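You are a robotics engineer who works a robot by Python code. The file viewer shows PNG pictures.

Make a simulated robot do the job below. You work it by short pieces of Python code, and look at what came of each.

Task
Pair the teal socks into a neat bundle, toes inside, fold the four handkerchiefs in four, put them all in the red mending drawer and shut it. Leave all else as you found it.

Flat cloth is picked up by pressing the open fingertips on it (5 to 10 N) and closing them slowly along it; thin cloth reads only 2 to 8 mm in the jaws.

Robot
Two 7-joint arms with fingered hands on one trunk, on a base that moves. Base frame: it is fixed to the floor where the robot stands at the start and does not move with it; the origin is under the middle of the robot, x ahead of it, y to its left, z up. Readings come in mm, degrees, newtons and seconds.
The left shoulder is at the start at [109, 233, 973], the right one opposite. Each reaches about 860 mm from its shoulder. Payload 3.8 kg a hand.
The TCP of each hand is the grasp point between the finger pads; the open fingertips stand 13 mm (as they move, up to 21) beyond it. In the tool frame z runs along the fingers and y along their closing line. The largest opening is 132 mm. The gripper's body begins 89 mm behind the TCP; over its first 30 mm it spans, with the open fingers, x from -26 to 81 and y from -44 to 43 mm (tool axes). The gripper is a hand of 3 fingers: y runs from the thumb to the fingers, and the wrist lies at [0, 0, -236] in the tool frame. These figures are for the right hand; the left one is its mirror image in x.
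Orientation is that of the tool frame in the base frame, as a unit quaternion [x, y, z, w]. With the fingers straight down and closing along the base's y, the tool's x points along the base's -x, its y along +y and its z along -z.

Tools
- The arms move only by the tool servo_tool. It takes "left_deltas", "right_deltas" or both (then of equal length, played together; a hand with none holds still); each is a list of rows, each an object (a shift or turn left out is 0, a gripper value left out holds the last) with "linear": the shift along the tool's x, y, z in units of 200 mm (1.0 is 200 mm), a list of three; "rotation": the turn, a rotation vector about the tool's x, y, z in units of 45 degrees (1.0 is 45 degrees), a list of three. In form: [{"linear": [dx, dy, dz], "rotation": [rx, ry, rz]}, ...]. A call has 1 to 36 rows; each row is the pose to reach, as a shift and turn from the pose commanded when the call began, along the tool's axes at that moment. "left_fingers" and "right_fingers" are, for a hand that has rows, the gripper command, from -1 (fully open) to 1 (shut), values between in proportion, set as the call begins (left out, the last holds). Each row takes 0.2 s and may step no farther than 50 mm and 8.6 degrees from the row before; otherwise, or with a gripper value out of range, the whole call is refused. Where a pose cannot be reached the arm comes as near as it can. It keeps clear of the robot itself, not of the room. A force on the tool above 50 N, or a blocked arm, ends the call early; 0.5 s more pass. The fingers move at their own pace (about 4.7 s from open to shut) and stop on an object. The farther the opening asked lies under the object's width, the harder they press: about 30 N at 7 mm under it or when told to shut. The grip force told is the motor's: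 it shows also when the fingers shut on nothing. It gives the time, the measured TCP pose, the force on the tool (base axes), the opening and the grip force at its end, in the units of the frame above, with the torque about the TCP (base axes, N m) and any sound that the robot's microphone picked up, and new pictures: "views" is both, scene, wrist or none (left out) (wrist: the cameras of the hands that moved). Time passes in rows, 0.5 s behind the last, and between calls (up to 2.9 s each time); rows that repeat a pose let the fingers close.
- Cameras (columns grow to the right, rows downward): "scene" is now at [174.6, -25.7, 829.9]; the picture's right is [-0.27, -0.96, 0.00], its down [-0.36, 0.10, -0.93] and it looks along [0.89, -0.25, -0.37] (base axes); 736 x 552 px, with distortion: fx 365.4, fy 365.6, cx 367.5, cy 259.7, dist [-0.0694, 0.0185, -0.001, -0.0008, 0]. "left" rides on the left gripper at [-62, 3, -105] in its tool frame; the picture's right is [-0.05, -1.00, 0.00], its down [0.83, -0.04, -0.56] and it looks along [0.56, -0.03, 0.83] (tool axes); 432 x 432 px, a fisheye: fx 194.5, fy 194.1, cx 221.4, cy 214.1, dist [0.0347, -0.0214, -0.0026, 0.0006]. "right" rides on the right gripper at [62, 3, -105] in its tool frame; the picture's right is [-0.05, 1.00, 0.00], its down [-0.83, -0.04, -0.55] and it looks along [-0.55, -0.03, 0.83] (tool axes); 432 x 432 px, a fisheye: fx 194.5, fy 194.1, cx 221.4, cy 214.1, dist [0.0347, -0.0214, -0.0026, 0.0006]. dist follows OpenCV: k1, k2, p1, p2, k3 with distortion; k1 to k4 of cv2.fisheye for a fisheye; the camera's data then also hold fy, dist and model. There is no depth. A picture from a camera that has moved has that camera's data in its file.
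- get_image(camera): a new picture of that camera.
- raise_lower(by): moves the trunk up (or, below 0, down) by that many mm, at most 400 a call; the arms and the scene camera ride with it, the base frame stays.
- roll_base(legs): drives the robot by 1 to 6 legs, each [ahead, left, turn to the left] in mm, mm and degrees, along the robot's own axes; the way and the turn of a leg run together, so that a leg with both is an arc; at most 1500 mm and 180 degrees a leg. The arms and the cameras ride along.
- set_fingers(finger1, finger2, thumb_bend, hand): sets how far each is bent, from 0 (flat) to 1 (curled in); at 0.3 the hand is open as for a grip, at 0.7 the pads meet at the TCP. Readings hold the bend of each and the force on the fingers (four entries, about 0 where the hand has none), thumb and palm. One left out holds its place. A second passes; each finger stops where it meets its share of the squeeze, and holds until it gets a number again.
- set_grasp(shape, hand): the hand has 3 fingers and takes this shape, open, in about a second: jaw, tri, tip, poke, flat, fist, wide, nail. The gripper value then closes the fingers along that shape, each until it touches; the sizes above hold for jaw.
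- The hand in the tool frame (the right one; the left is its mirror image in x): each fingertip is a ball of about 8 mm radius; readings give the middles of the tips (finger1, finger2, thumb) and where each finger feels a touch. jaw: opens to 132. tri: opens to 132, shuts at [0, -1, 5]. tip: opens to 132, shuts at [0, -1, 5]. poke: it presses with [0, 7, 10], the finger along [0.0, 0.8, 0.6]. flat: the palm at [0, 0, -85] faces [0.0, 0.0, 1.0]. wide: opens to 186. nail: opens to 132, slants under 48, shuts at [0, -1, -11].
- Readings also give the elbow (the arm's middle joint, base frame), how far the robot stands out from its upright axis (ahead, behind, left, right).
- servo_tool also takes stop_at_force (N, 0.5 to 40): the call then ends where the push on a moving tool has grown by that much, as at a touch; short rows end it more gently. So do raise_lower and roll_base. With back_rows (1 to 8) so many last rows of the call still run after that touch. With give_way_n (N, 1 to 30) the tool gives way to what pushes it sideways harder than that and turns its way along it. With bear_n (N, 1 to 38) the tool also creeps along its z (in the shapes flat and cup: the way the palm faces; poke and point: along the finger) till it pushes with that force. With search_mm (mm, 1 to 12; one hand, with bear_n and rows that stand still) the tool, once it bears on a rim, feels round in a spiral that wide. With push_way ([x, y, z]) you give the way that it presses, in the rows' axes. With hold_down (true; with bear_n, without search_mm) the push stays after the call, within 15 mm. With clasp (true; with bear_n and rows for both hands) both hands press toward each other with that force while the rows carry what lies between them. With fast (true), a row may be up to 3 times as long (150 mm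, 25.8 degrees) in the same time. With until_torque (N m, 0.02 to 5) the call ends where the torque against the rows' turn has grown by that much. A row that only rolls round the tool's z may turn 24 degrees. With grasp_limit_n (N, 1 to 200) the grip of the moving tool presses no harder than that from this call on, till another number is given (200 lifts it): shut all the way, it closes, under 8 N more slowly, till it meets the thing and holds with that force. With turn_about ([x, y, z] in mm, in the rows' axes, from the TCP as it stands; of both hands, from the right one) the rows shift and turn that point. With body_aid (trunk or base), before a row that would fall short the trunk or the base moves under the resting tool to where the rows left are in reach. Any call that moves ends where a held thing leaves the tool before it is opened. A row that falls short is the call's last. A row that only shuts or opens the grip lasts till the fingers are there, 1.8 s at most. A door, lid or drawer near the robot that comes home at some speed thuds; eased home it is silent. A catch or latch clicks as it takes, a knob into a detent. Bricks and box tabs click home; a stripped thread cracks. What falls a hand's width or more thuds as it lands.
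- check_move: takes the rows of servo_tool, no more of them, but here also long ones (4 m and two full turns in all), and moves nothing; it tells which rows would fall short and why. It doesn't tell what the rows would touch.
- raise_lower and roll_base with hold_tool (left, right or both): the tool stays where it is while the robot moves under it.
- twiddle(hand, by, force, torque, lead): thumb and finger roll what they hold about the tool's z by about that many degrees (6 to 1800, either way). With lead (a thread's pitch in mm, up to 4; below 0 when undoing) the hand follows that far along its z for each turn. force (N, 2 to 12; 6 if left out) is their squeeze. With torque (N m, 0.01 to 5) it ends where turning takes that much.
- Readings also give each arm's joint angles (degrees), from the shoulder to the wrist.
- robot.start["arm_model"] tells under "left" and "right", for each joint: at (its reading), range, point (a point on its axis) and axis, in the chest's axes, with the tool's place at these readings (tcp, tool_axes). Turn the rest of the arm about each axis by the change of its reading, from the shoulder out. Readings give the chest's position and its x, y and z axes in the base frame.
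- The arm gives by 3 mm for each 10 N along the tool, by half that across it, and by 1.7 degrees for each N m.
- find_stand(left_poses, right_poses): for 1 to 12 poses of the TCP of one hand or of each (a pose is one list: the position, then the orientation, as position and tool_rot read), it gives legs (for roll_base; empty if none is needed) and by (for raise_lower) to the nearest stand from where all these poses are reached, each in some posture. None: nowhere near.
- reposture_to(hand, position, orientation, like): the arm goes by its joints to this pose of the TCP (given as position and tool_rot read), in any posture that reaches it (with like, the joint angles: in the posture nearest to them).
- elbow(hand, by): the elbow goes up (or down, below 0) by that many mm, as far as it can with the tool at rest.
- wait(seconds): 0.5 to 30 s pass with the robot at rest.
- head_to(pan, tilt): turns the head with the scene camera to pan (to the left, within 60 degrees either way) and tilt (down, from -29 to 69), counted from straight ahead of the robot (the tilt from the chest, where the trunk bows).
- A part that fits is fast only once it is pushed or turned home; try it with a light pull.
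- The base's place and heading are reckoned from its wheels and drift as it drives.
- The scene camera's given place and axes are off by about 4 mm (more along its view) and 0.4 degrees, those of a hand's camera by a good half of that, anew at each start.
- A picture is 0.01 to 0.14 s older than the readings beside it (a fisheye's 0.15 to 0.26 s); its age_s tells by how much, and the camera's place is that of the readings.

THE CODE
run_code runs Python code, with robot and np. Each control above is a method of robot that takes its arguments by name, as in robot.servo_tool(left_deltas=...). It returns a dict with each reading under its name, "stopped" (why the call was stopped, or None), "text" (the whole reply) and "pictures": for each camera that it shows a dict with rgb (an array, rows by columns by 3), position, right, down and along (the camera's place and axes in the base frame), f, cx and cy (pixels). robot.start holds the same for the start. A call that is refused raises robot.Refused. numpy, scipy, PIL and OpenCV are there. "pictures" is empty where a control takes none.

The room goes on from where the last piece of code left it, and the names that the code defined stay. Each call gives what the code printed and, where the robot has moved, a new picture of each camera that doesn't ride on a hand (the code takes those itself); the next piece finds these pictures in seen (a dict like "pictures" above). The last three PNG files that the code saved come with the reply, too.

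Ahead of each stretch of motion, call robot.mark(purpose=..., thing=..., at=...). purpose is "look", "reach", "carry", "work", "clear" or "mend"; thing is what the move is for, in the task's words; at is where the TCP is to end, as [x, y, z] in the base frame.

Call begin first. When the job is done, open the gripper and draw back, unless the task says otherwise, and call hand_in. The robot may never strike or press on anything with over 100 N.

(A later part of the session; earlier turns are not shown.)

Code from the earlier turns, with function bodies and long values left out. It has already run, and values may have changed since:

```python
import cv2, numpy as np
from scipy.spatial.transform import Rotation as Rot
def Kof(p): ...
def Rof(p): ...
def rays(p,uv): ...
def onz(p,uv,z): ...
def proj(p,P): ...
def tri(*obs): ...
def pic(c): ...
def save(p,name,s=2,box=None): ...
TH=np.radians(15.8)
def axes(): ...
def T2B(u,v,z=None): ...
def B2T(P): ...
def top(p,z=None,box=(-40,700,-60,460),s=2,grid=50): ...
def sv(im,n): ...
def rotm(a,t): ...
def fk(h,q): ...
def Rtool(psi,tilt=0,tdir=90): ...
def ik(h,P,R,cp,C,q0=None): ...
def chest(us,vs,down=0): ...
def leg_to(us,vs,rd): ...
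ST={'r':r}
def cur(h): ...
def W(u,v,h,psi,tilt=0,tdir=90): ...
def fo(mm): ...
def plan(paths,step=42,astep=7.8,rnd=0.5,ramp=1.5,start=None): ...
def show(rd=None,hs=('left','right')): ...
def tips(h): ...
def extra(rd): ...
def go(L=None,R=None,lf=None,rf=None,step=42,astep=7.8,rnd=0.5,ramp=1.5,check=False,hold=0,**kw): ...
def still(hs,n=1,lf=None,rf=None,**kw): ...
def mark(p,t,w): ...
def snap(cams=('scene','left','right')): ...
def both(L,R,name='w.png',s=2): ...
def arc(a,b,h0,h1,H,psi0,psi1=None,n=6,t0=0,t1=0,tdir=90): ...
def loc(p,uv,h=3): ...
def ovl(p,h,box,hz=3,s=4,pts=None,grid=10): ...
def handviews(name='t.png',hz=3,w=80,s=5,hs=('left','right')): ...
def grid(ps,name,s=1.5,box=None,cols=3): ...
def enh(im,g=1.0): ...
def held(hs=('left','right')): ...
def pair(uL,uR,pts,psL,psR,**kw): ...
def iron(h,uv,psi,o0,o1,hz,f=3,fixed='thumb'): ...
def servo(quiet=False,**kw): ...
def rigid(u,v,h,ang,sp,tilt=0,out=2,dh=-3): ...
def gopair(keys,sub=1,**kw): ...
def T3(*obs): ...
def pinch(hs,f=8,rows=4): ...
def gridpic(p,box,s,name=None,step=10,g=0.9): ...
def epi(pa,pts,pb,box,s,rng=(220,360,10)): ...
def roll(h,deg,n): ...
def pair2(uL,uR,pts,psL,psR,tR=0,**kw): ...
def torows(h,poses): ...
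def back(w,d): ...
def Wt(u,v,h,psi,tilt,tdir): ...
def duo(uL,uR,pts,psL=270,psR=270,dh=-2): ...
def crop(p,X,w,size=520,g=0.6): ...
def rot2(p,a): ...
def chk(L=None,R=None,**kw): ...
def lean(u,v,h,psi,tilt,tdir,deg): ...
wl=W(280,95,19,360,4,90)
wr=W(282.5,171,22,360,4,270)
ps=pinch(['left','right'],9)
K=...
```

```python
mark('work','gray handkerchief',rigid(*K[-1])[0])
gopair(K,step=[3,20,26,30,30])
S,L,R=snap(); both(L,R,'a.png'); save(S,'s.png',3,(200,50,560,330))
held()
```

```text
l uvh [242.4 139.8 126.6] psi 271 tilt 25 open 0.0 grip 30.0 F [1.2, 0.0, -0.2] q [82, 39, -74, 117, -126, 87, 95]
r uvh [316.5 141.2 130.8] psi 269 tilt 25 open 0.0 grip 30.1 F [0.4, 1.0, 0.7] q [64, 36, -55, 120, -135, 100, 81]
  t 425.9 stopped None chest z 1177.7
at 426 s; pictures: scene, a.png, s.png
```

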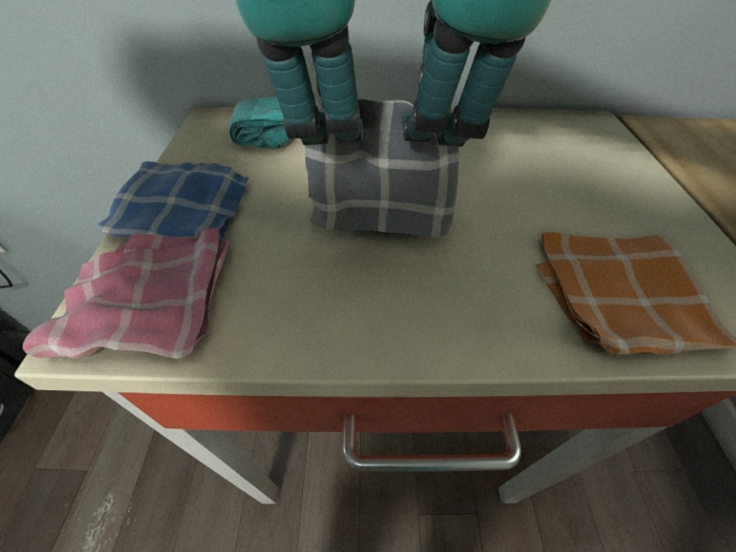

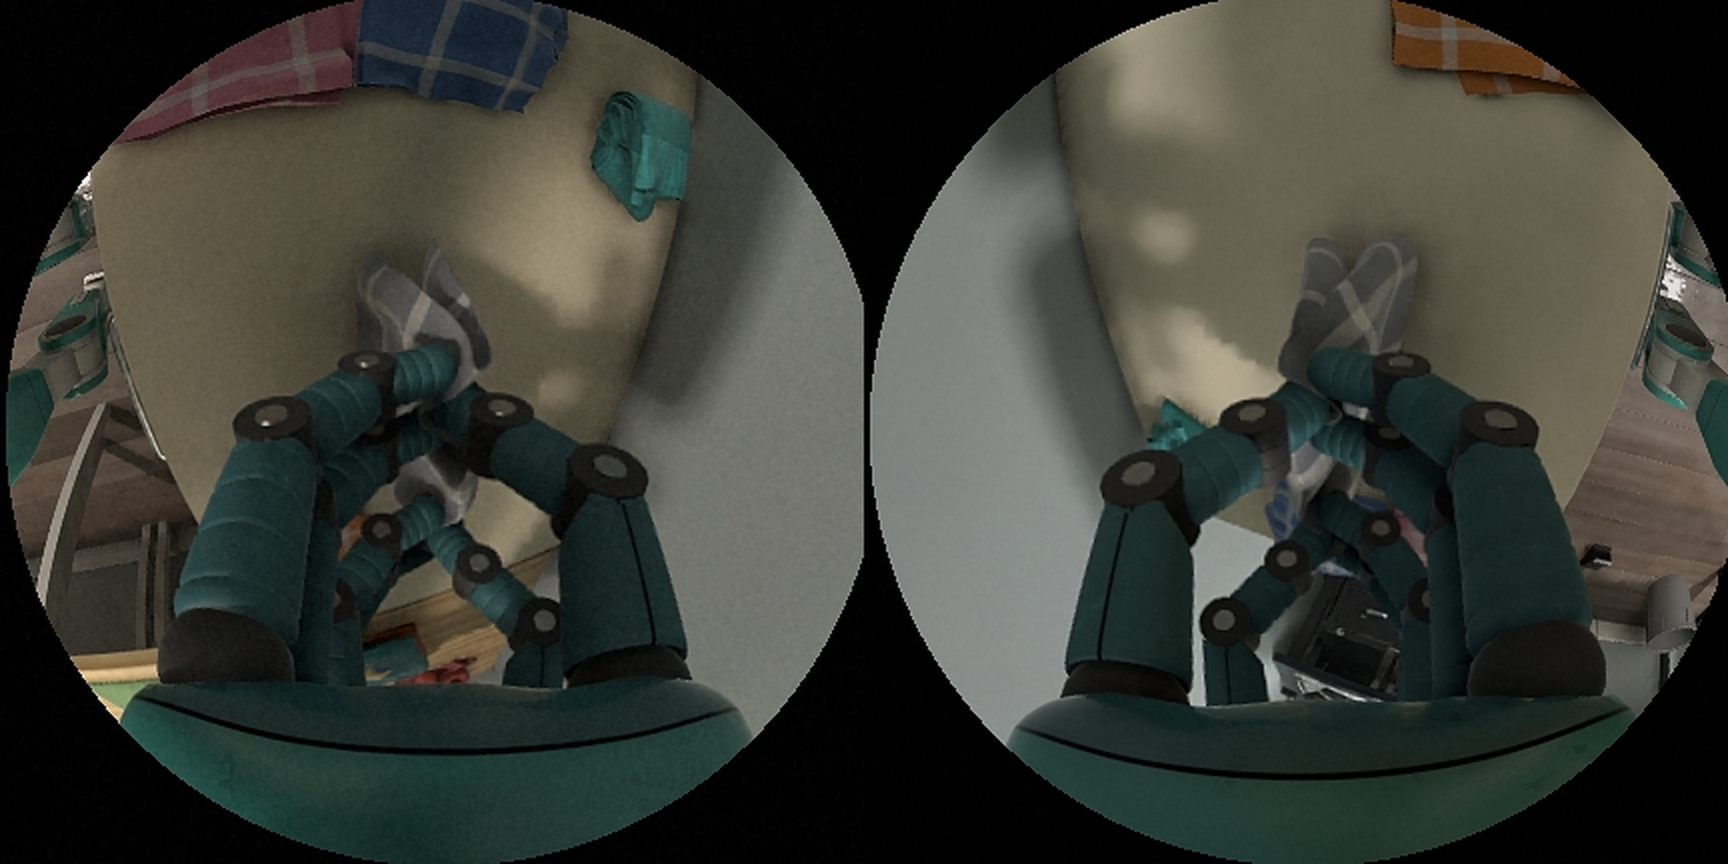

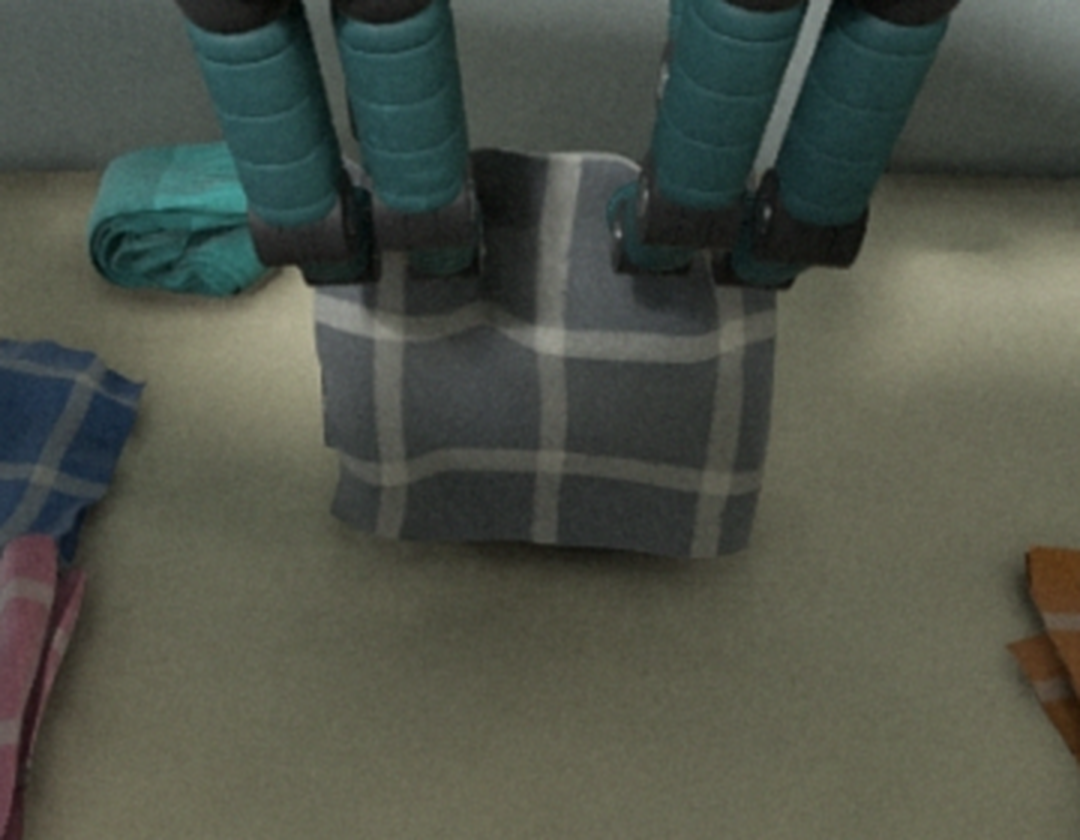

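```python
uP=280; sp=73
K=[(uP,140,133,0,sp,25,4),(uP,134,108,0,sp,25,4),(uP,110,90,0,sp,25,4),(uP,62,46,0,sp,27,4),(uP,34,25,0,sp,28,4)]
gopair(K,step=[18,20,22,15],check=True)
mark('work','gray handkerchief',rigid(*K[-1])[0])
gopair(K,step=[18,20,22,15])
S,L,R=snap(); both(L,R,'a.png'); save(S,'s.png',3,(200,150,560,430))
```

```text
10 rows: every row is in reach
left fingertips at the last pose, as now bent (base frame): [[518.0, -95.0, 794.0], [525.0, -118.0, 793.0], [529.0, -104.0, 799.0]]
right fingertips at the last pose, as now bent (base frame): [[539.0, -188.0, 797.0], [534.0, -165.0, 797.0], [545.0, -175.0, 803.0]]
l uvh [244.5  34.4  21.8] psi 271 tilt 29 open 0.0 grip 29.8 F [0.8, 0.6, 0.4] q [69, 32, -89, 127, -151, 93, 113]
r uvh [316.8  33.4  26.1] psi 269 tilt 28 open 0.0 grip 29.9 F [0.4, 0.9, 1.1] q [56, 36, -78, 131, -156, 97, 99]
  t 428.7 stopped None chest z 1177.5
at 429 s; pictures: scene, a.png, s.png
```

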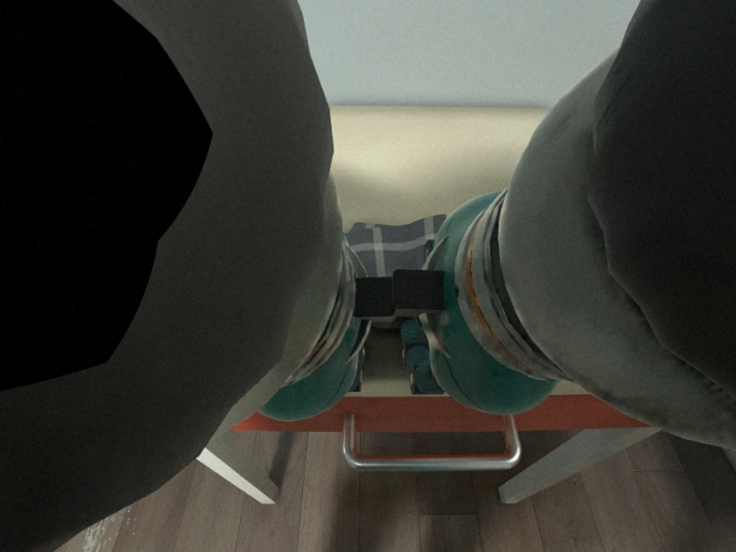

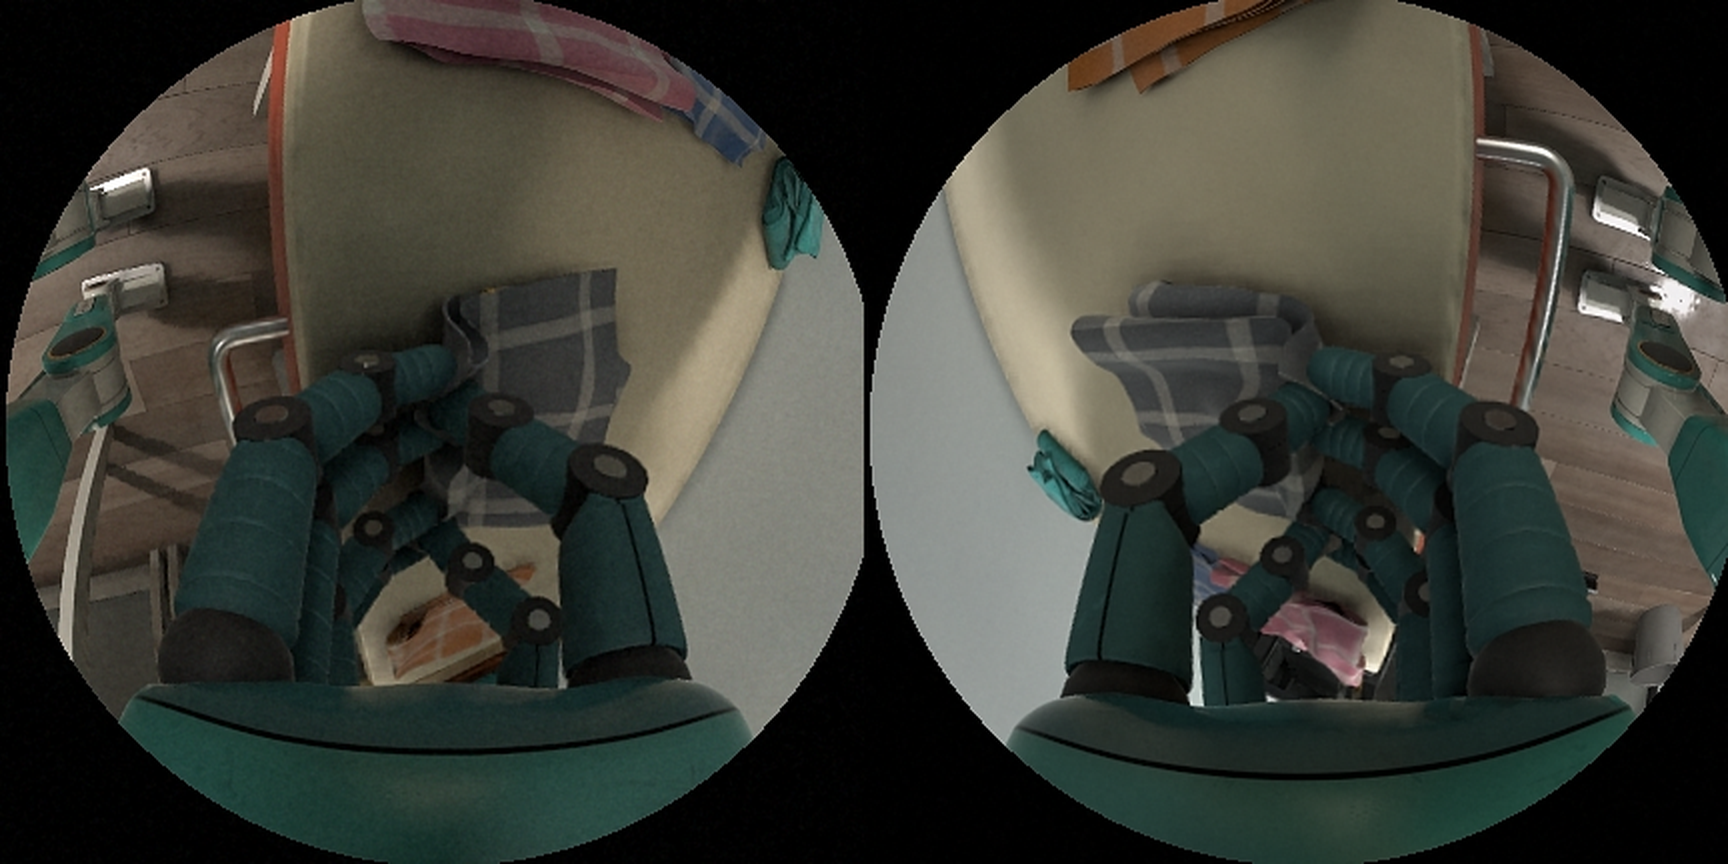

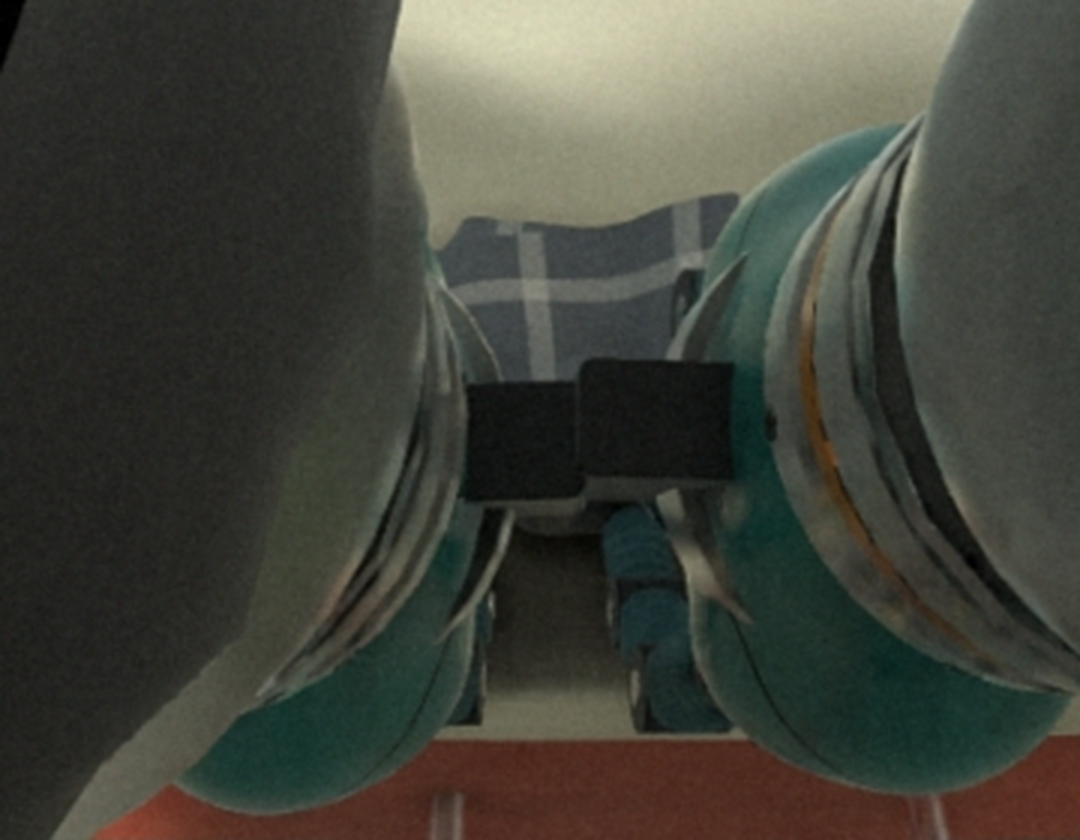

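```python
def hyp(w,us,vs,rot=0):
    """pose w seen from the stand (us,vs,rot) -> the same relative pose at the present stand"""
    x,y,hd=ST['r']['robot x, y, heading']; c=np.array([x,y,0.]); g=np.array(T2B(us,vs,0),float); g[2]=0
    Rz=Rot.from_euler('z',np.radians(hd)-TH-np.radians(rot)).as_matrix()
    return (c+Rz@(w[0]-g),Rz@w[1])
def reach(L=None,R=None,st=(267,-303,0)):
    a={}
    for h,x in (('left',L),('right',R)):
        if x: a[h+'_deltas']=torows(h,[hyp(w,*st) for w in x])
    try: return robot.check_move(**a)['text'].split('\n')[0][:150]
    except Exception as e: return 'ERR '+str(e)[:120]
for st in [(80,-450,0),(120,-450,0),(160,-470,0),(160,-520,0),(220,-520,0),(267,-560,0)]:
  for tilt in (45,65,85):
    pth=[W(400,-60,150,270,28),W(420,-150,60,270,tilt)]
    pth=[hyp_ for hyp_ in []]+[W(st[0]+240,st[1]+380,120,270,30),W(335,-110,-30,270,tilt),W(335,-35,-81,270,tilt),W(335,-120,-81,270,tilt),W(335,-200,-81,270,tilt),W(335,-250,-81,270,tilt),W(335,-300,-81,270,tilt)]
    print(st,tilt,reach(R=pth,st=st))
```

```text
(80, -450, 0) 45 right hand would fall short: row 2, 3, 4, 5, 6, 7 (row 2: joint 4, 5 at its end (1 is at the shoulder); short by 87.0 mm and 8.0 degrees; another post
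(80, -450, 0) 65 right hand would fall short: row 2, 3, 4, 5, 6, 7 (row 2: joint 4 at its end (1 is at the shoulder); short by 151.0 mm and 34.0 degrees; another postu
(80, -450, 0) 85 right hand would fall short: row 2, 3, 4, 5, 6, 7 (row 2: joint 4 at its end (1 is at the shoulder); short by 153.0 mm and 54.0 degrees; another postu
(120, -450, 0) 45 right hand would fall short: row 2, 3, 4, 5, 6, 7 (row 2: joint 4, 5 at its end (1 is at the shoulder); short by 92.0 mm and 8.0 degrees; another post
(120, -450, 0) 65 right hand would fall short: row 2, 3, 4, 5, 6, 7 (row 2: joint 4, 5 at its end (1 is at the shoulder); short by 145.0 mm and 32.0 degrees; another po
(120, -450, 0) 85 right hand would fall short: row 2, 3, 4, 5, 6, 7 (row 2: joint 4 at its end (1 is at the shoulder); short by 154.0 mm and 54.0 degrees; another postu
(160, -470, 0) 45 right hand would fall short: row 2, 3, 4, 5, 6, 7 (row 2: joint 4, 5 at its end (1 is at the shoulder); short by 92.0 mm and 8.0 degrees; another post
(160, -470, 0) 65 right hand would fall short: row 2, 3, 4, 5, 6, 7 (row 2: joint 4, 5 at its end (1 is at the shoulder); short by 142.0 mm and 30.0 degrees; the last p
(160, -470, 0) 85 right hand would fall short: row 2, 3, 4, 5, 6, 7 (row 2: joint 4 at its end (1 is at the shoulder); short by 162.0 mm and 54.0 degrees; the last pose
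(160, -520, 0) 45 right hand would fall short: row 2, 3, 4, 5, 6, 7 (row 2: joint 5 at its end (1 is at the shoulder); short by 87.0 mm and 7.0 degrees; another posture
(160, -520, 0) 65 right hand would fall short: row 2, 3, 4, 5, 6, 7 (row 2: joint 4, 5 at its end (1 is at the shoulder); short by 121.0 mm and 25.0 degrees; another po
(160, -520, 0) 85 right hand would fall short: row 2, 3, 4, 5, 6, 7 (row 2: joint 4, 5 at its end (1 is at the shoulder); short by 139.0 mm and 46.0 degrees; the last p
(220, -520, 0) 45 every row is in reach
(220, -520, 0) 65 right hand would fall short: row 2, 3, 4, 5, 6, 7 (row 2: joint 4, 5 at its end (1 is at the shoulder); short by 144.0 mm and 26.0 degrees; the last p
(220, -520, 0) 85 right hand would fall short: row 2, 3, 4, 5, 6, 7 (row 2: joint 4, 5 at its end (1 is at the shoulder); short by 169.0 mm and 47.0 degrees; the last p
(267, -560, 0) 45 every row is in reach
(267, -560, 0) 65 right hand would fall short: row 2, 3, 7 (row 2: joint 5 at its end (1 is at the shoulder); short by 166.0 mm and 24.0 degrees; the last pose is in re
(267, -560, 0) 85 right hand would fall short: row 2, 3, 4, 5, 6, 7 (row 2: joint 4, 5 at its end (1 is at the shoulder); short by 190.0 mm and 44.0 degrees; the last p
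at 429 s; pictures: scene
```

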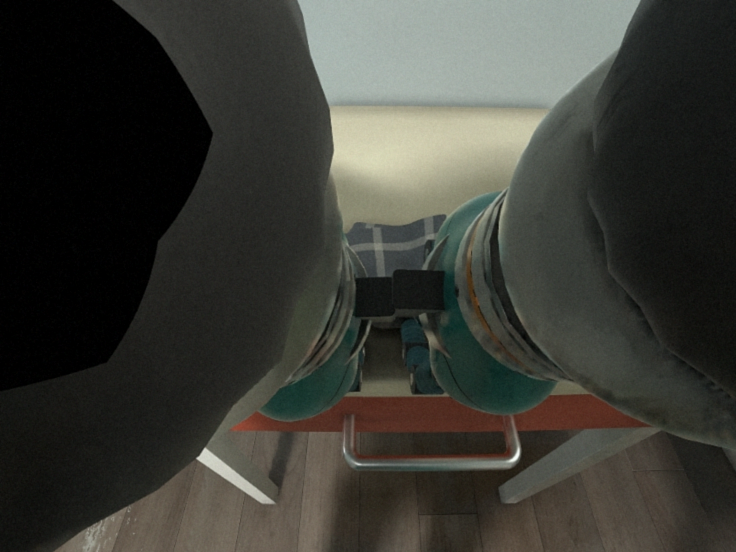

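```python
mark('clear','gray handkerchief',rigid(uP,26,31,0,sp,28,4)[0])
gopair([K[-1],(uP,26,31,0,sp,28,4)],lf=28,rf=30,step=3,ramp=1)
a=rigid(uP,24,60,0,sp+2,19,4)
Lp=[a[0],W(215,70,120,260,12,90),W(160,220,140,222,10,90),W(132,325,115,187,12,90)]
Rp=[a[1],W(345,50,110,270,18,90),W(400,90,125,270,25,90),W(430,110,125,270,30,90)]
print(chk(L=Lp,R=Rp,step=[16,36,42,42],astep=8))
S,L,R=snap(); both(L,R,'a.png')
```

```text
l uvh [244.   29.7  25.8] psi 271 tilt 28 open 29.0 grip 0.1 F [1.1, 0.4, -0.3] q [70, 32, -89, 128, -150, 94, 113]
r uvh [317.3  26.7  31. ] psi 269 tilt 28 open 30.7 grip 0.1 F [0.3, 0.6, 1.1] q [60, 36, -81, 133, -155, 98, 103]
  t 430.0 stopped None chest z 1177.1
every row is in reach
at 430 s; pictures: scene, a.png
```

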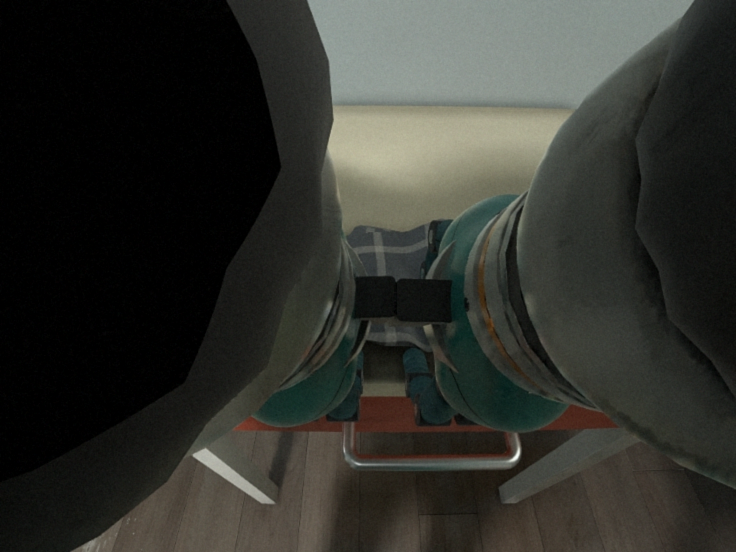

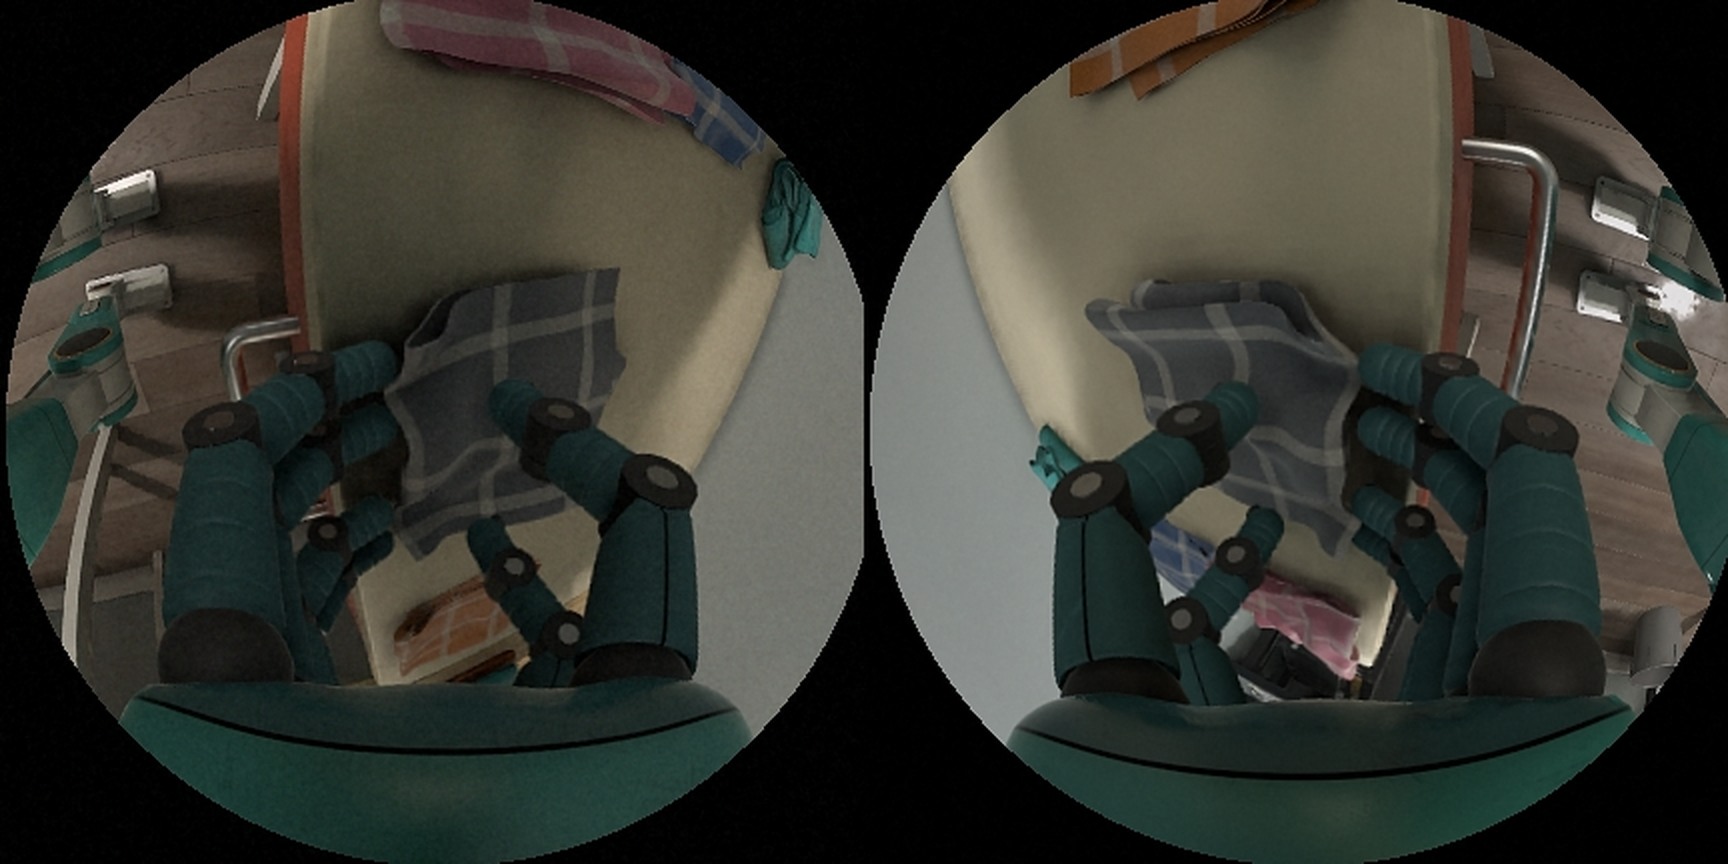

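```python
a=rigid(uP,21,60,0,sp+4,19,4); Lp[0]=a[0]; Rp[0]=a[1]
print(chk(L=Lp,R=Rp,step=[16,36,42,42],astep=8))
mark('reach','teal socks',Lp[-1])
go(L=Lp,R=Rp,lf=112,rf=60,step=[16,36,42,42],astep=8)
S,L,R=snap(); both(L,R,'a.png'); save(S,'s.png',2)
sv(ovl(L,'left',(40,220,255,435),25,5),'t.png')
```

```text
left hand would fall short: row 1 (row 1: the arm would meet the robot's body; short by 5.0 mm and 1.0 degrees; another posture of the arm reaches the last pose; with bod
l uvh [244.3  32.2  29.8] psi 271 tilt 29 open 69.3 grip 0.1 F [5.0, 2.7, 14.0] q [70, 32, -88, 128, -150, 94, 113]
r uvh [316.9  25.3  35. ] psi 269 tilt 27 open 58.0 grip 0.1 F [0.0, 0.9, 0.9] q [60, 36, -79, 133, -153, 98, 103]
  t 430.7 stopped None chest z 1177.4
at 431 s; pictures: scene, a.png, s.png, t.png
```

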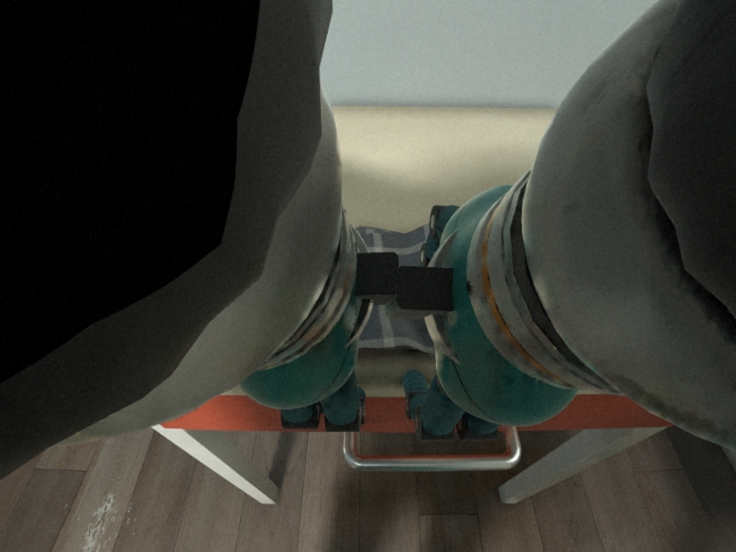

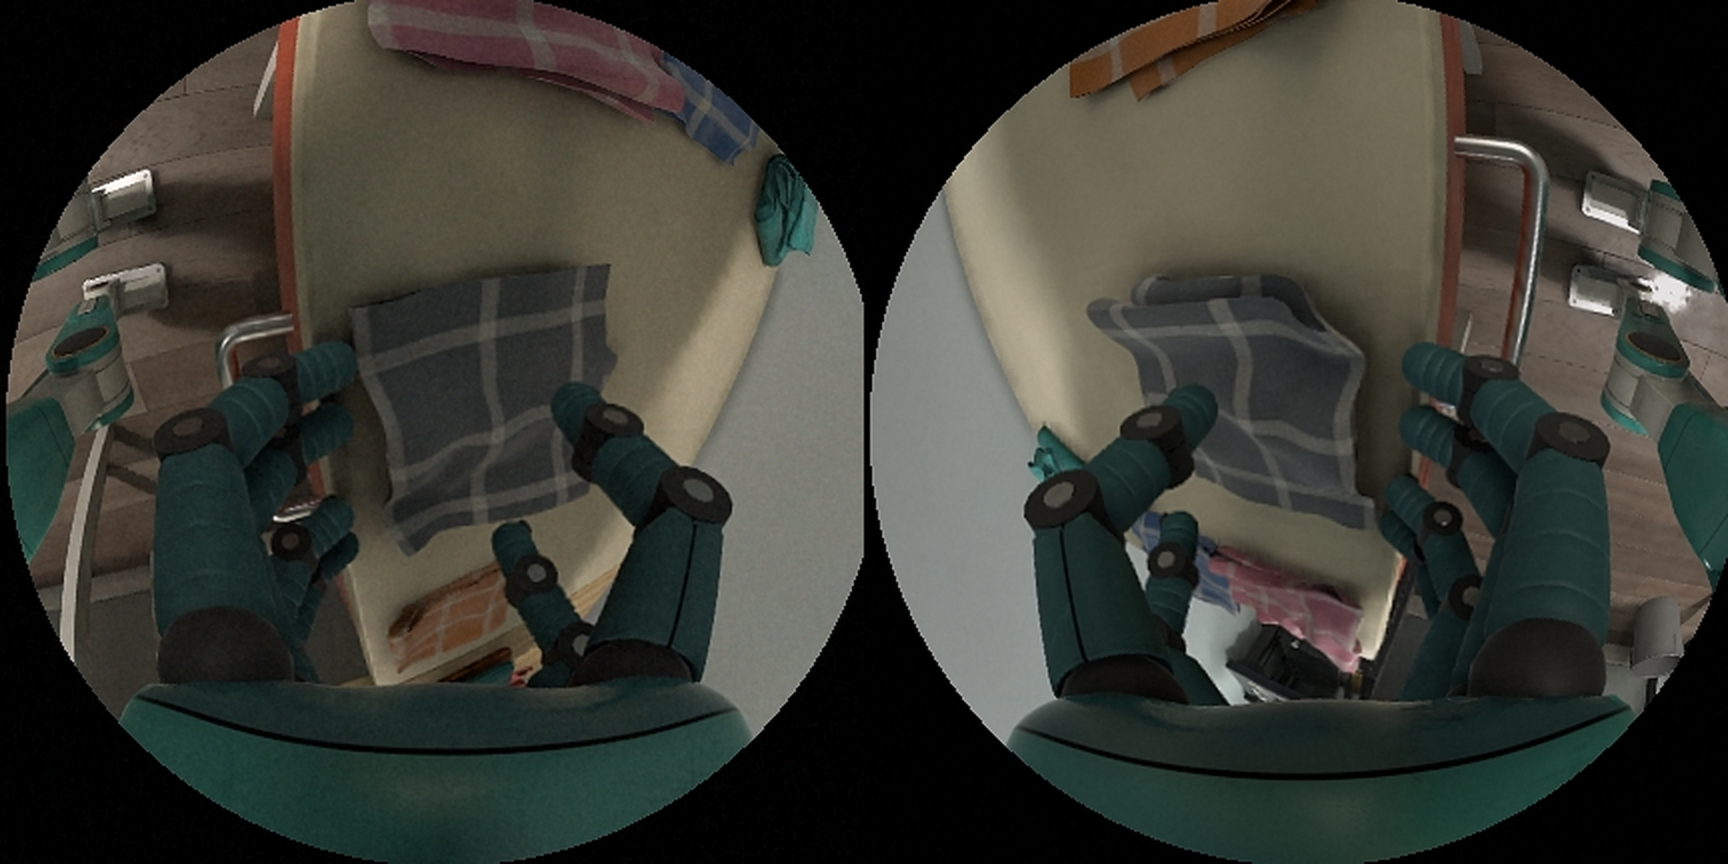

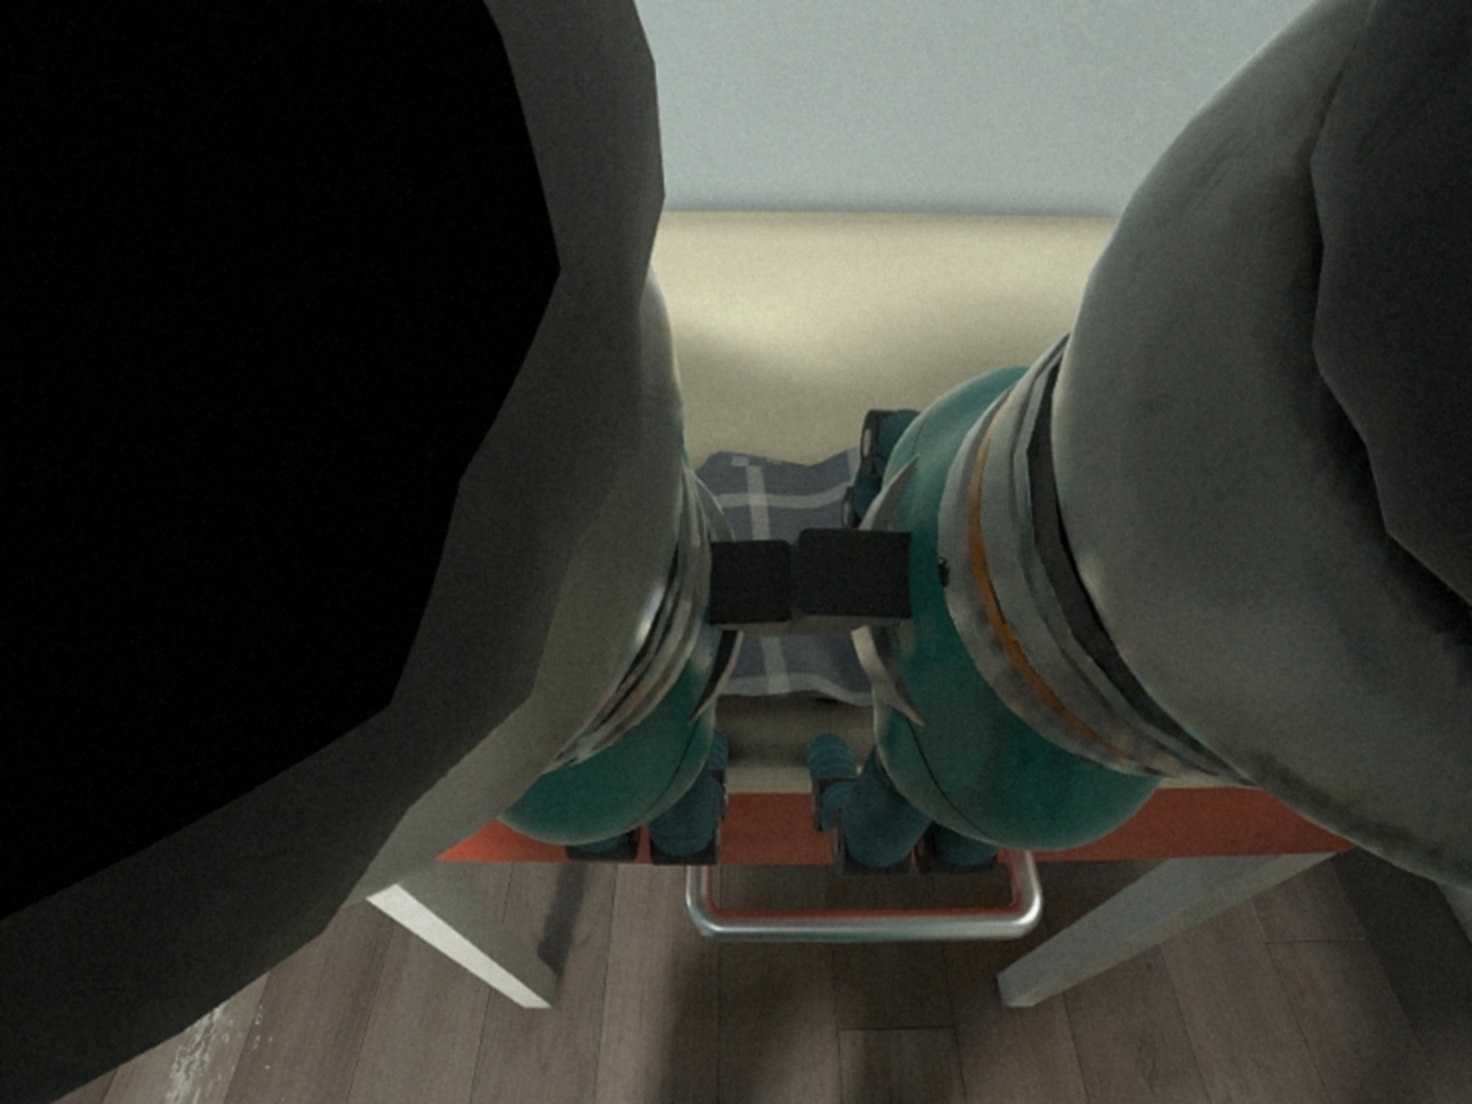

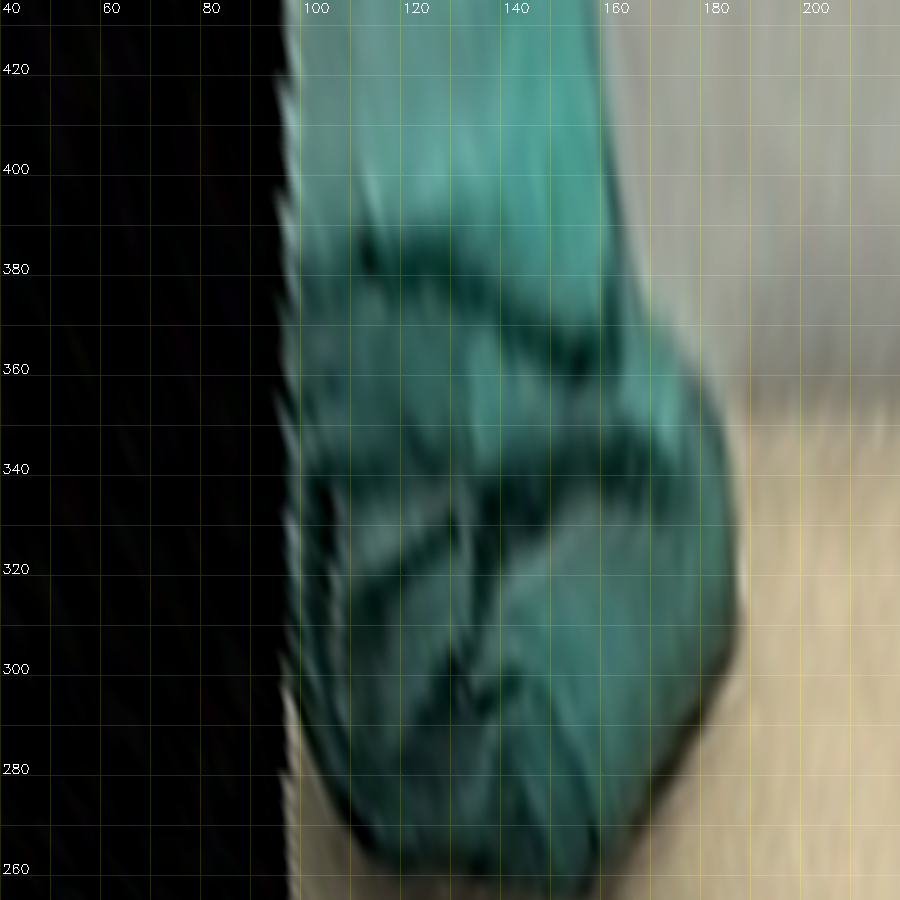

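```python
def do(L=None,R=None,**kw):
    pk={k:kw[k] for k in ('step','astep','rnd','ramp') if k in kw}
    t=chk(L=L,R=R,**pk)
    if not t.startswith('every row'): raise RuntimeError(t)
    return go(L=L,R=R,**kw)
Lp[0]=W(242,42,68,270,20,88); Rp[0]=W(319,36,70,270,20,98); Lp[1]=W(215,85,120,260,12,90)
do(L=Lp,R=Rp,lf=112,rf=60,step=[22,36,42,42],astep=8,ramp=1)
S,L,R=snap(); both(L,R,'a.png'); save(S,'s.png',2)
sv(ovl(L,'left',(40,220,255,435),25,5),'t.png')
```

```text
l uvh [130.8 322.9 109.3] psi 187 tilt 12 open 112.5 grip 0.0 F [0.0, -0.1, 0.2] q [88, 38, -76, 64, -101, 75, -37]
r uvh [430.  110.1 125.5] psi 270 tilt 30 open 59.7 grip 0.1 F [0.2, 1.1, 1.2] q [63, 60, -63, 137, -137, 91, 87]
  t 434.8 stopped None chest z 1177.0
at 435 s; pictures: scene, a.png, s.png, t.png
```

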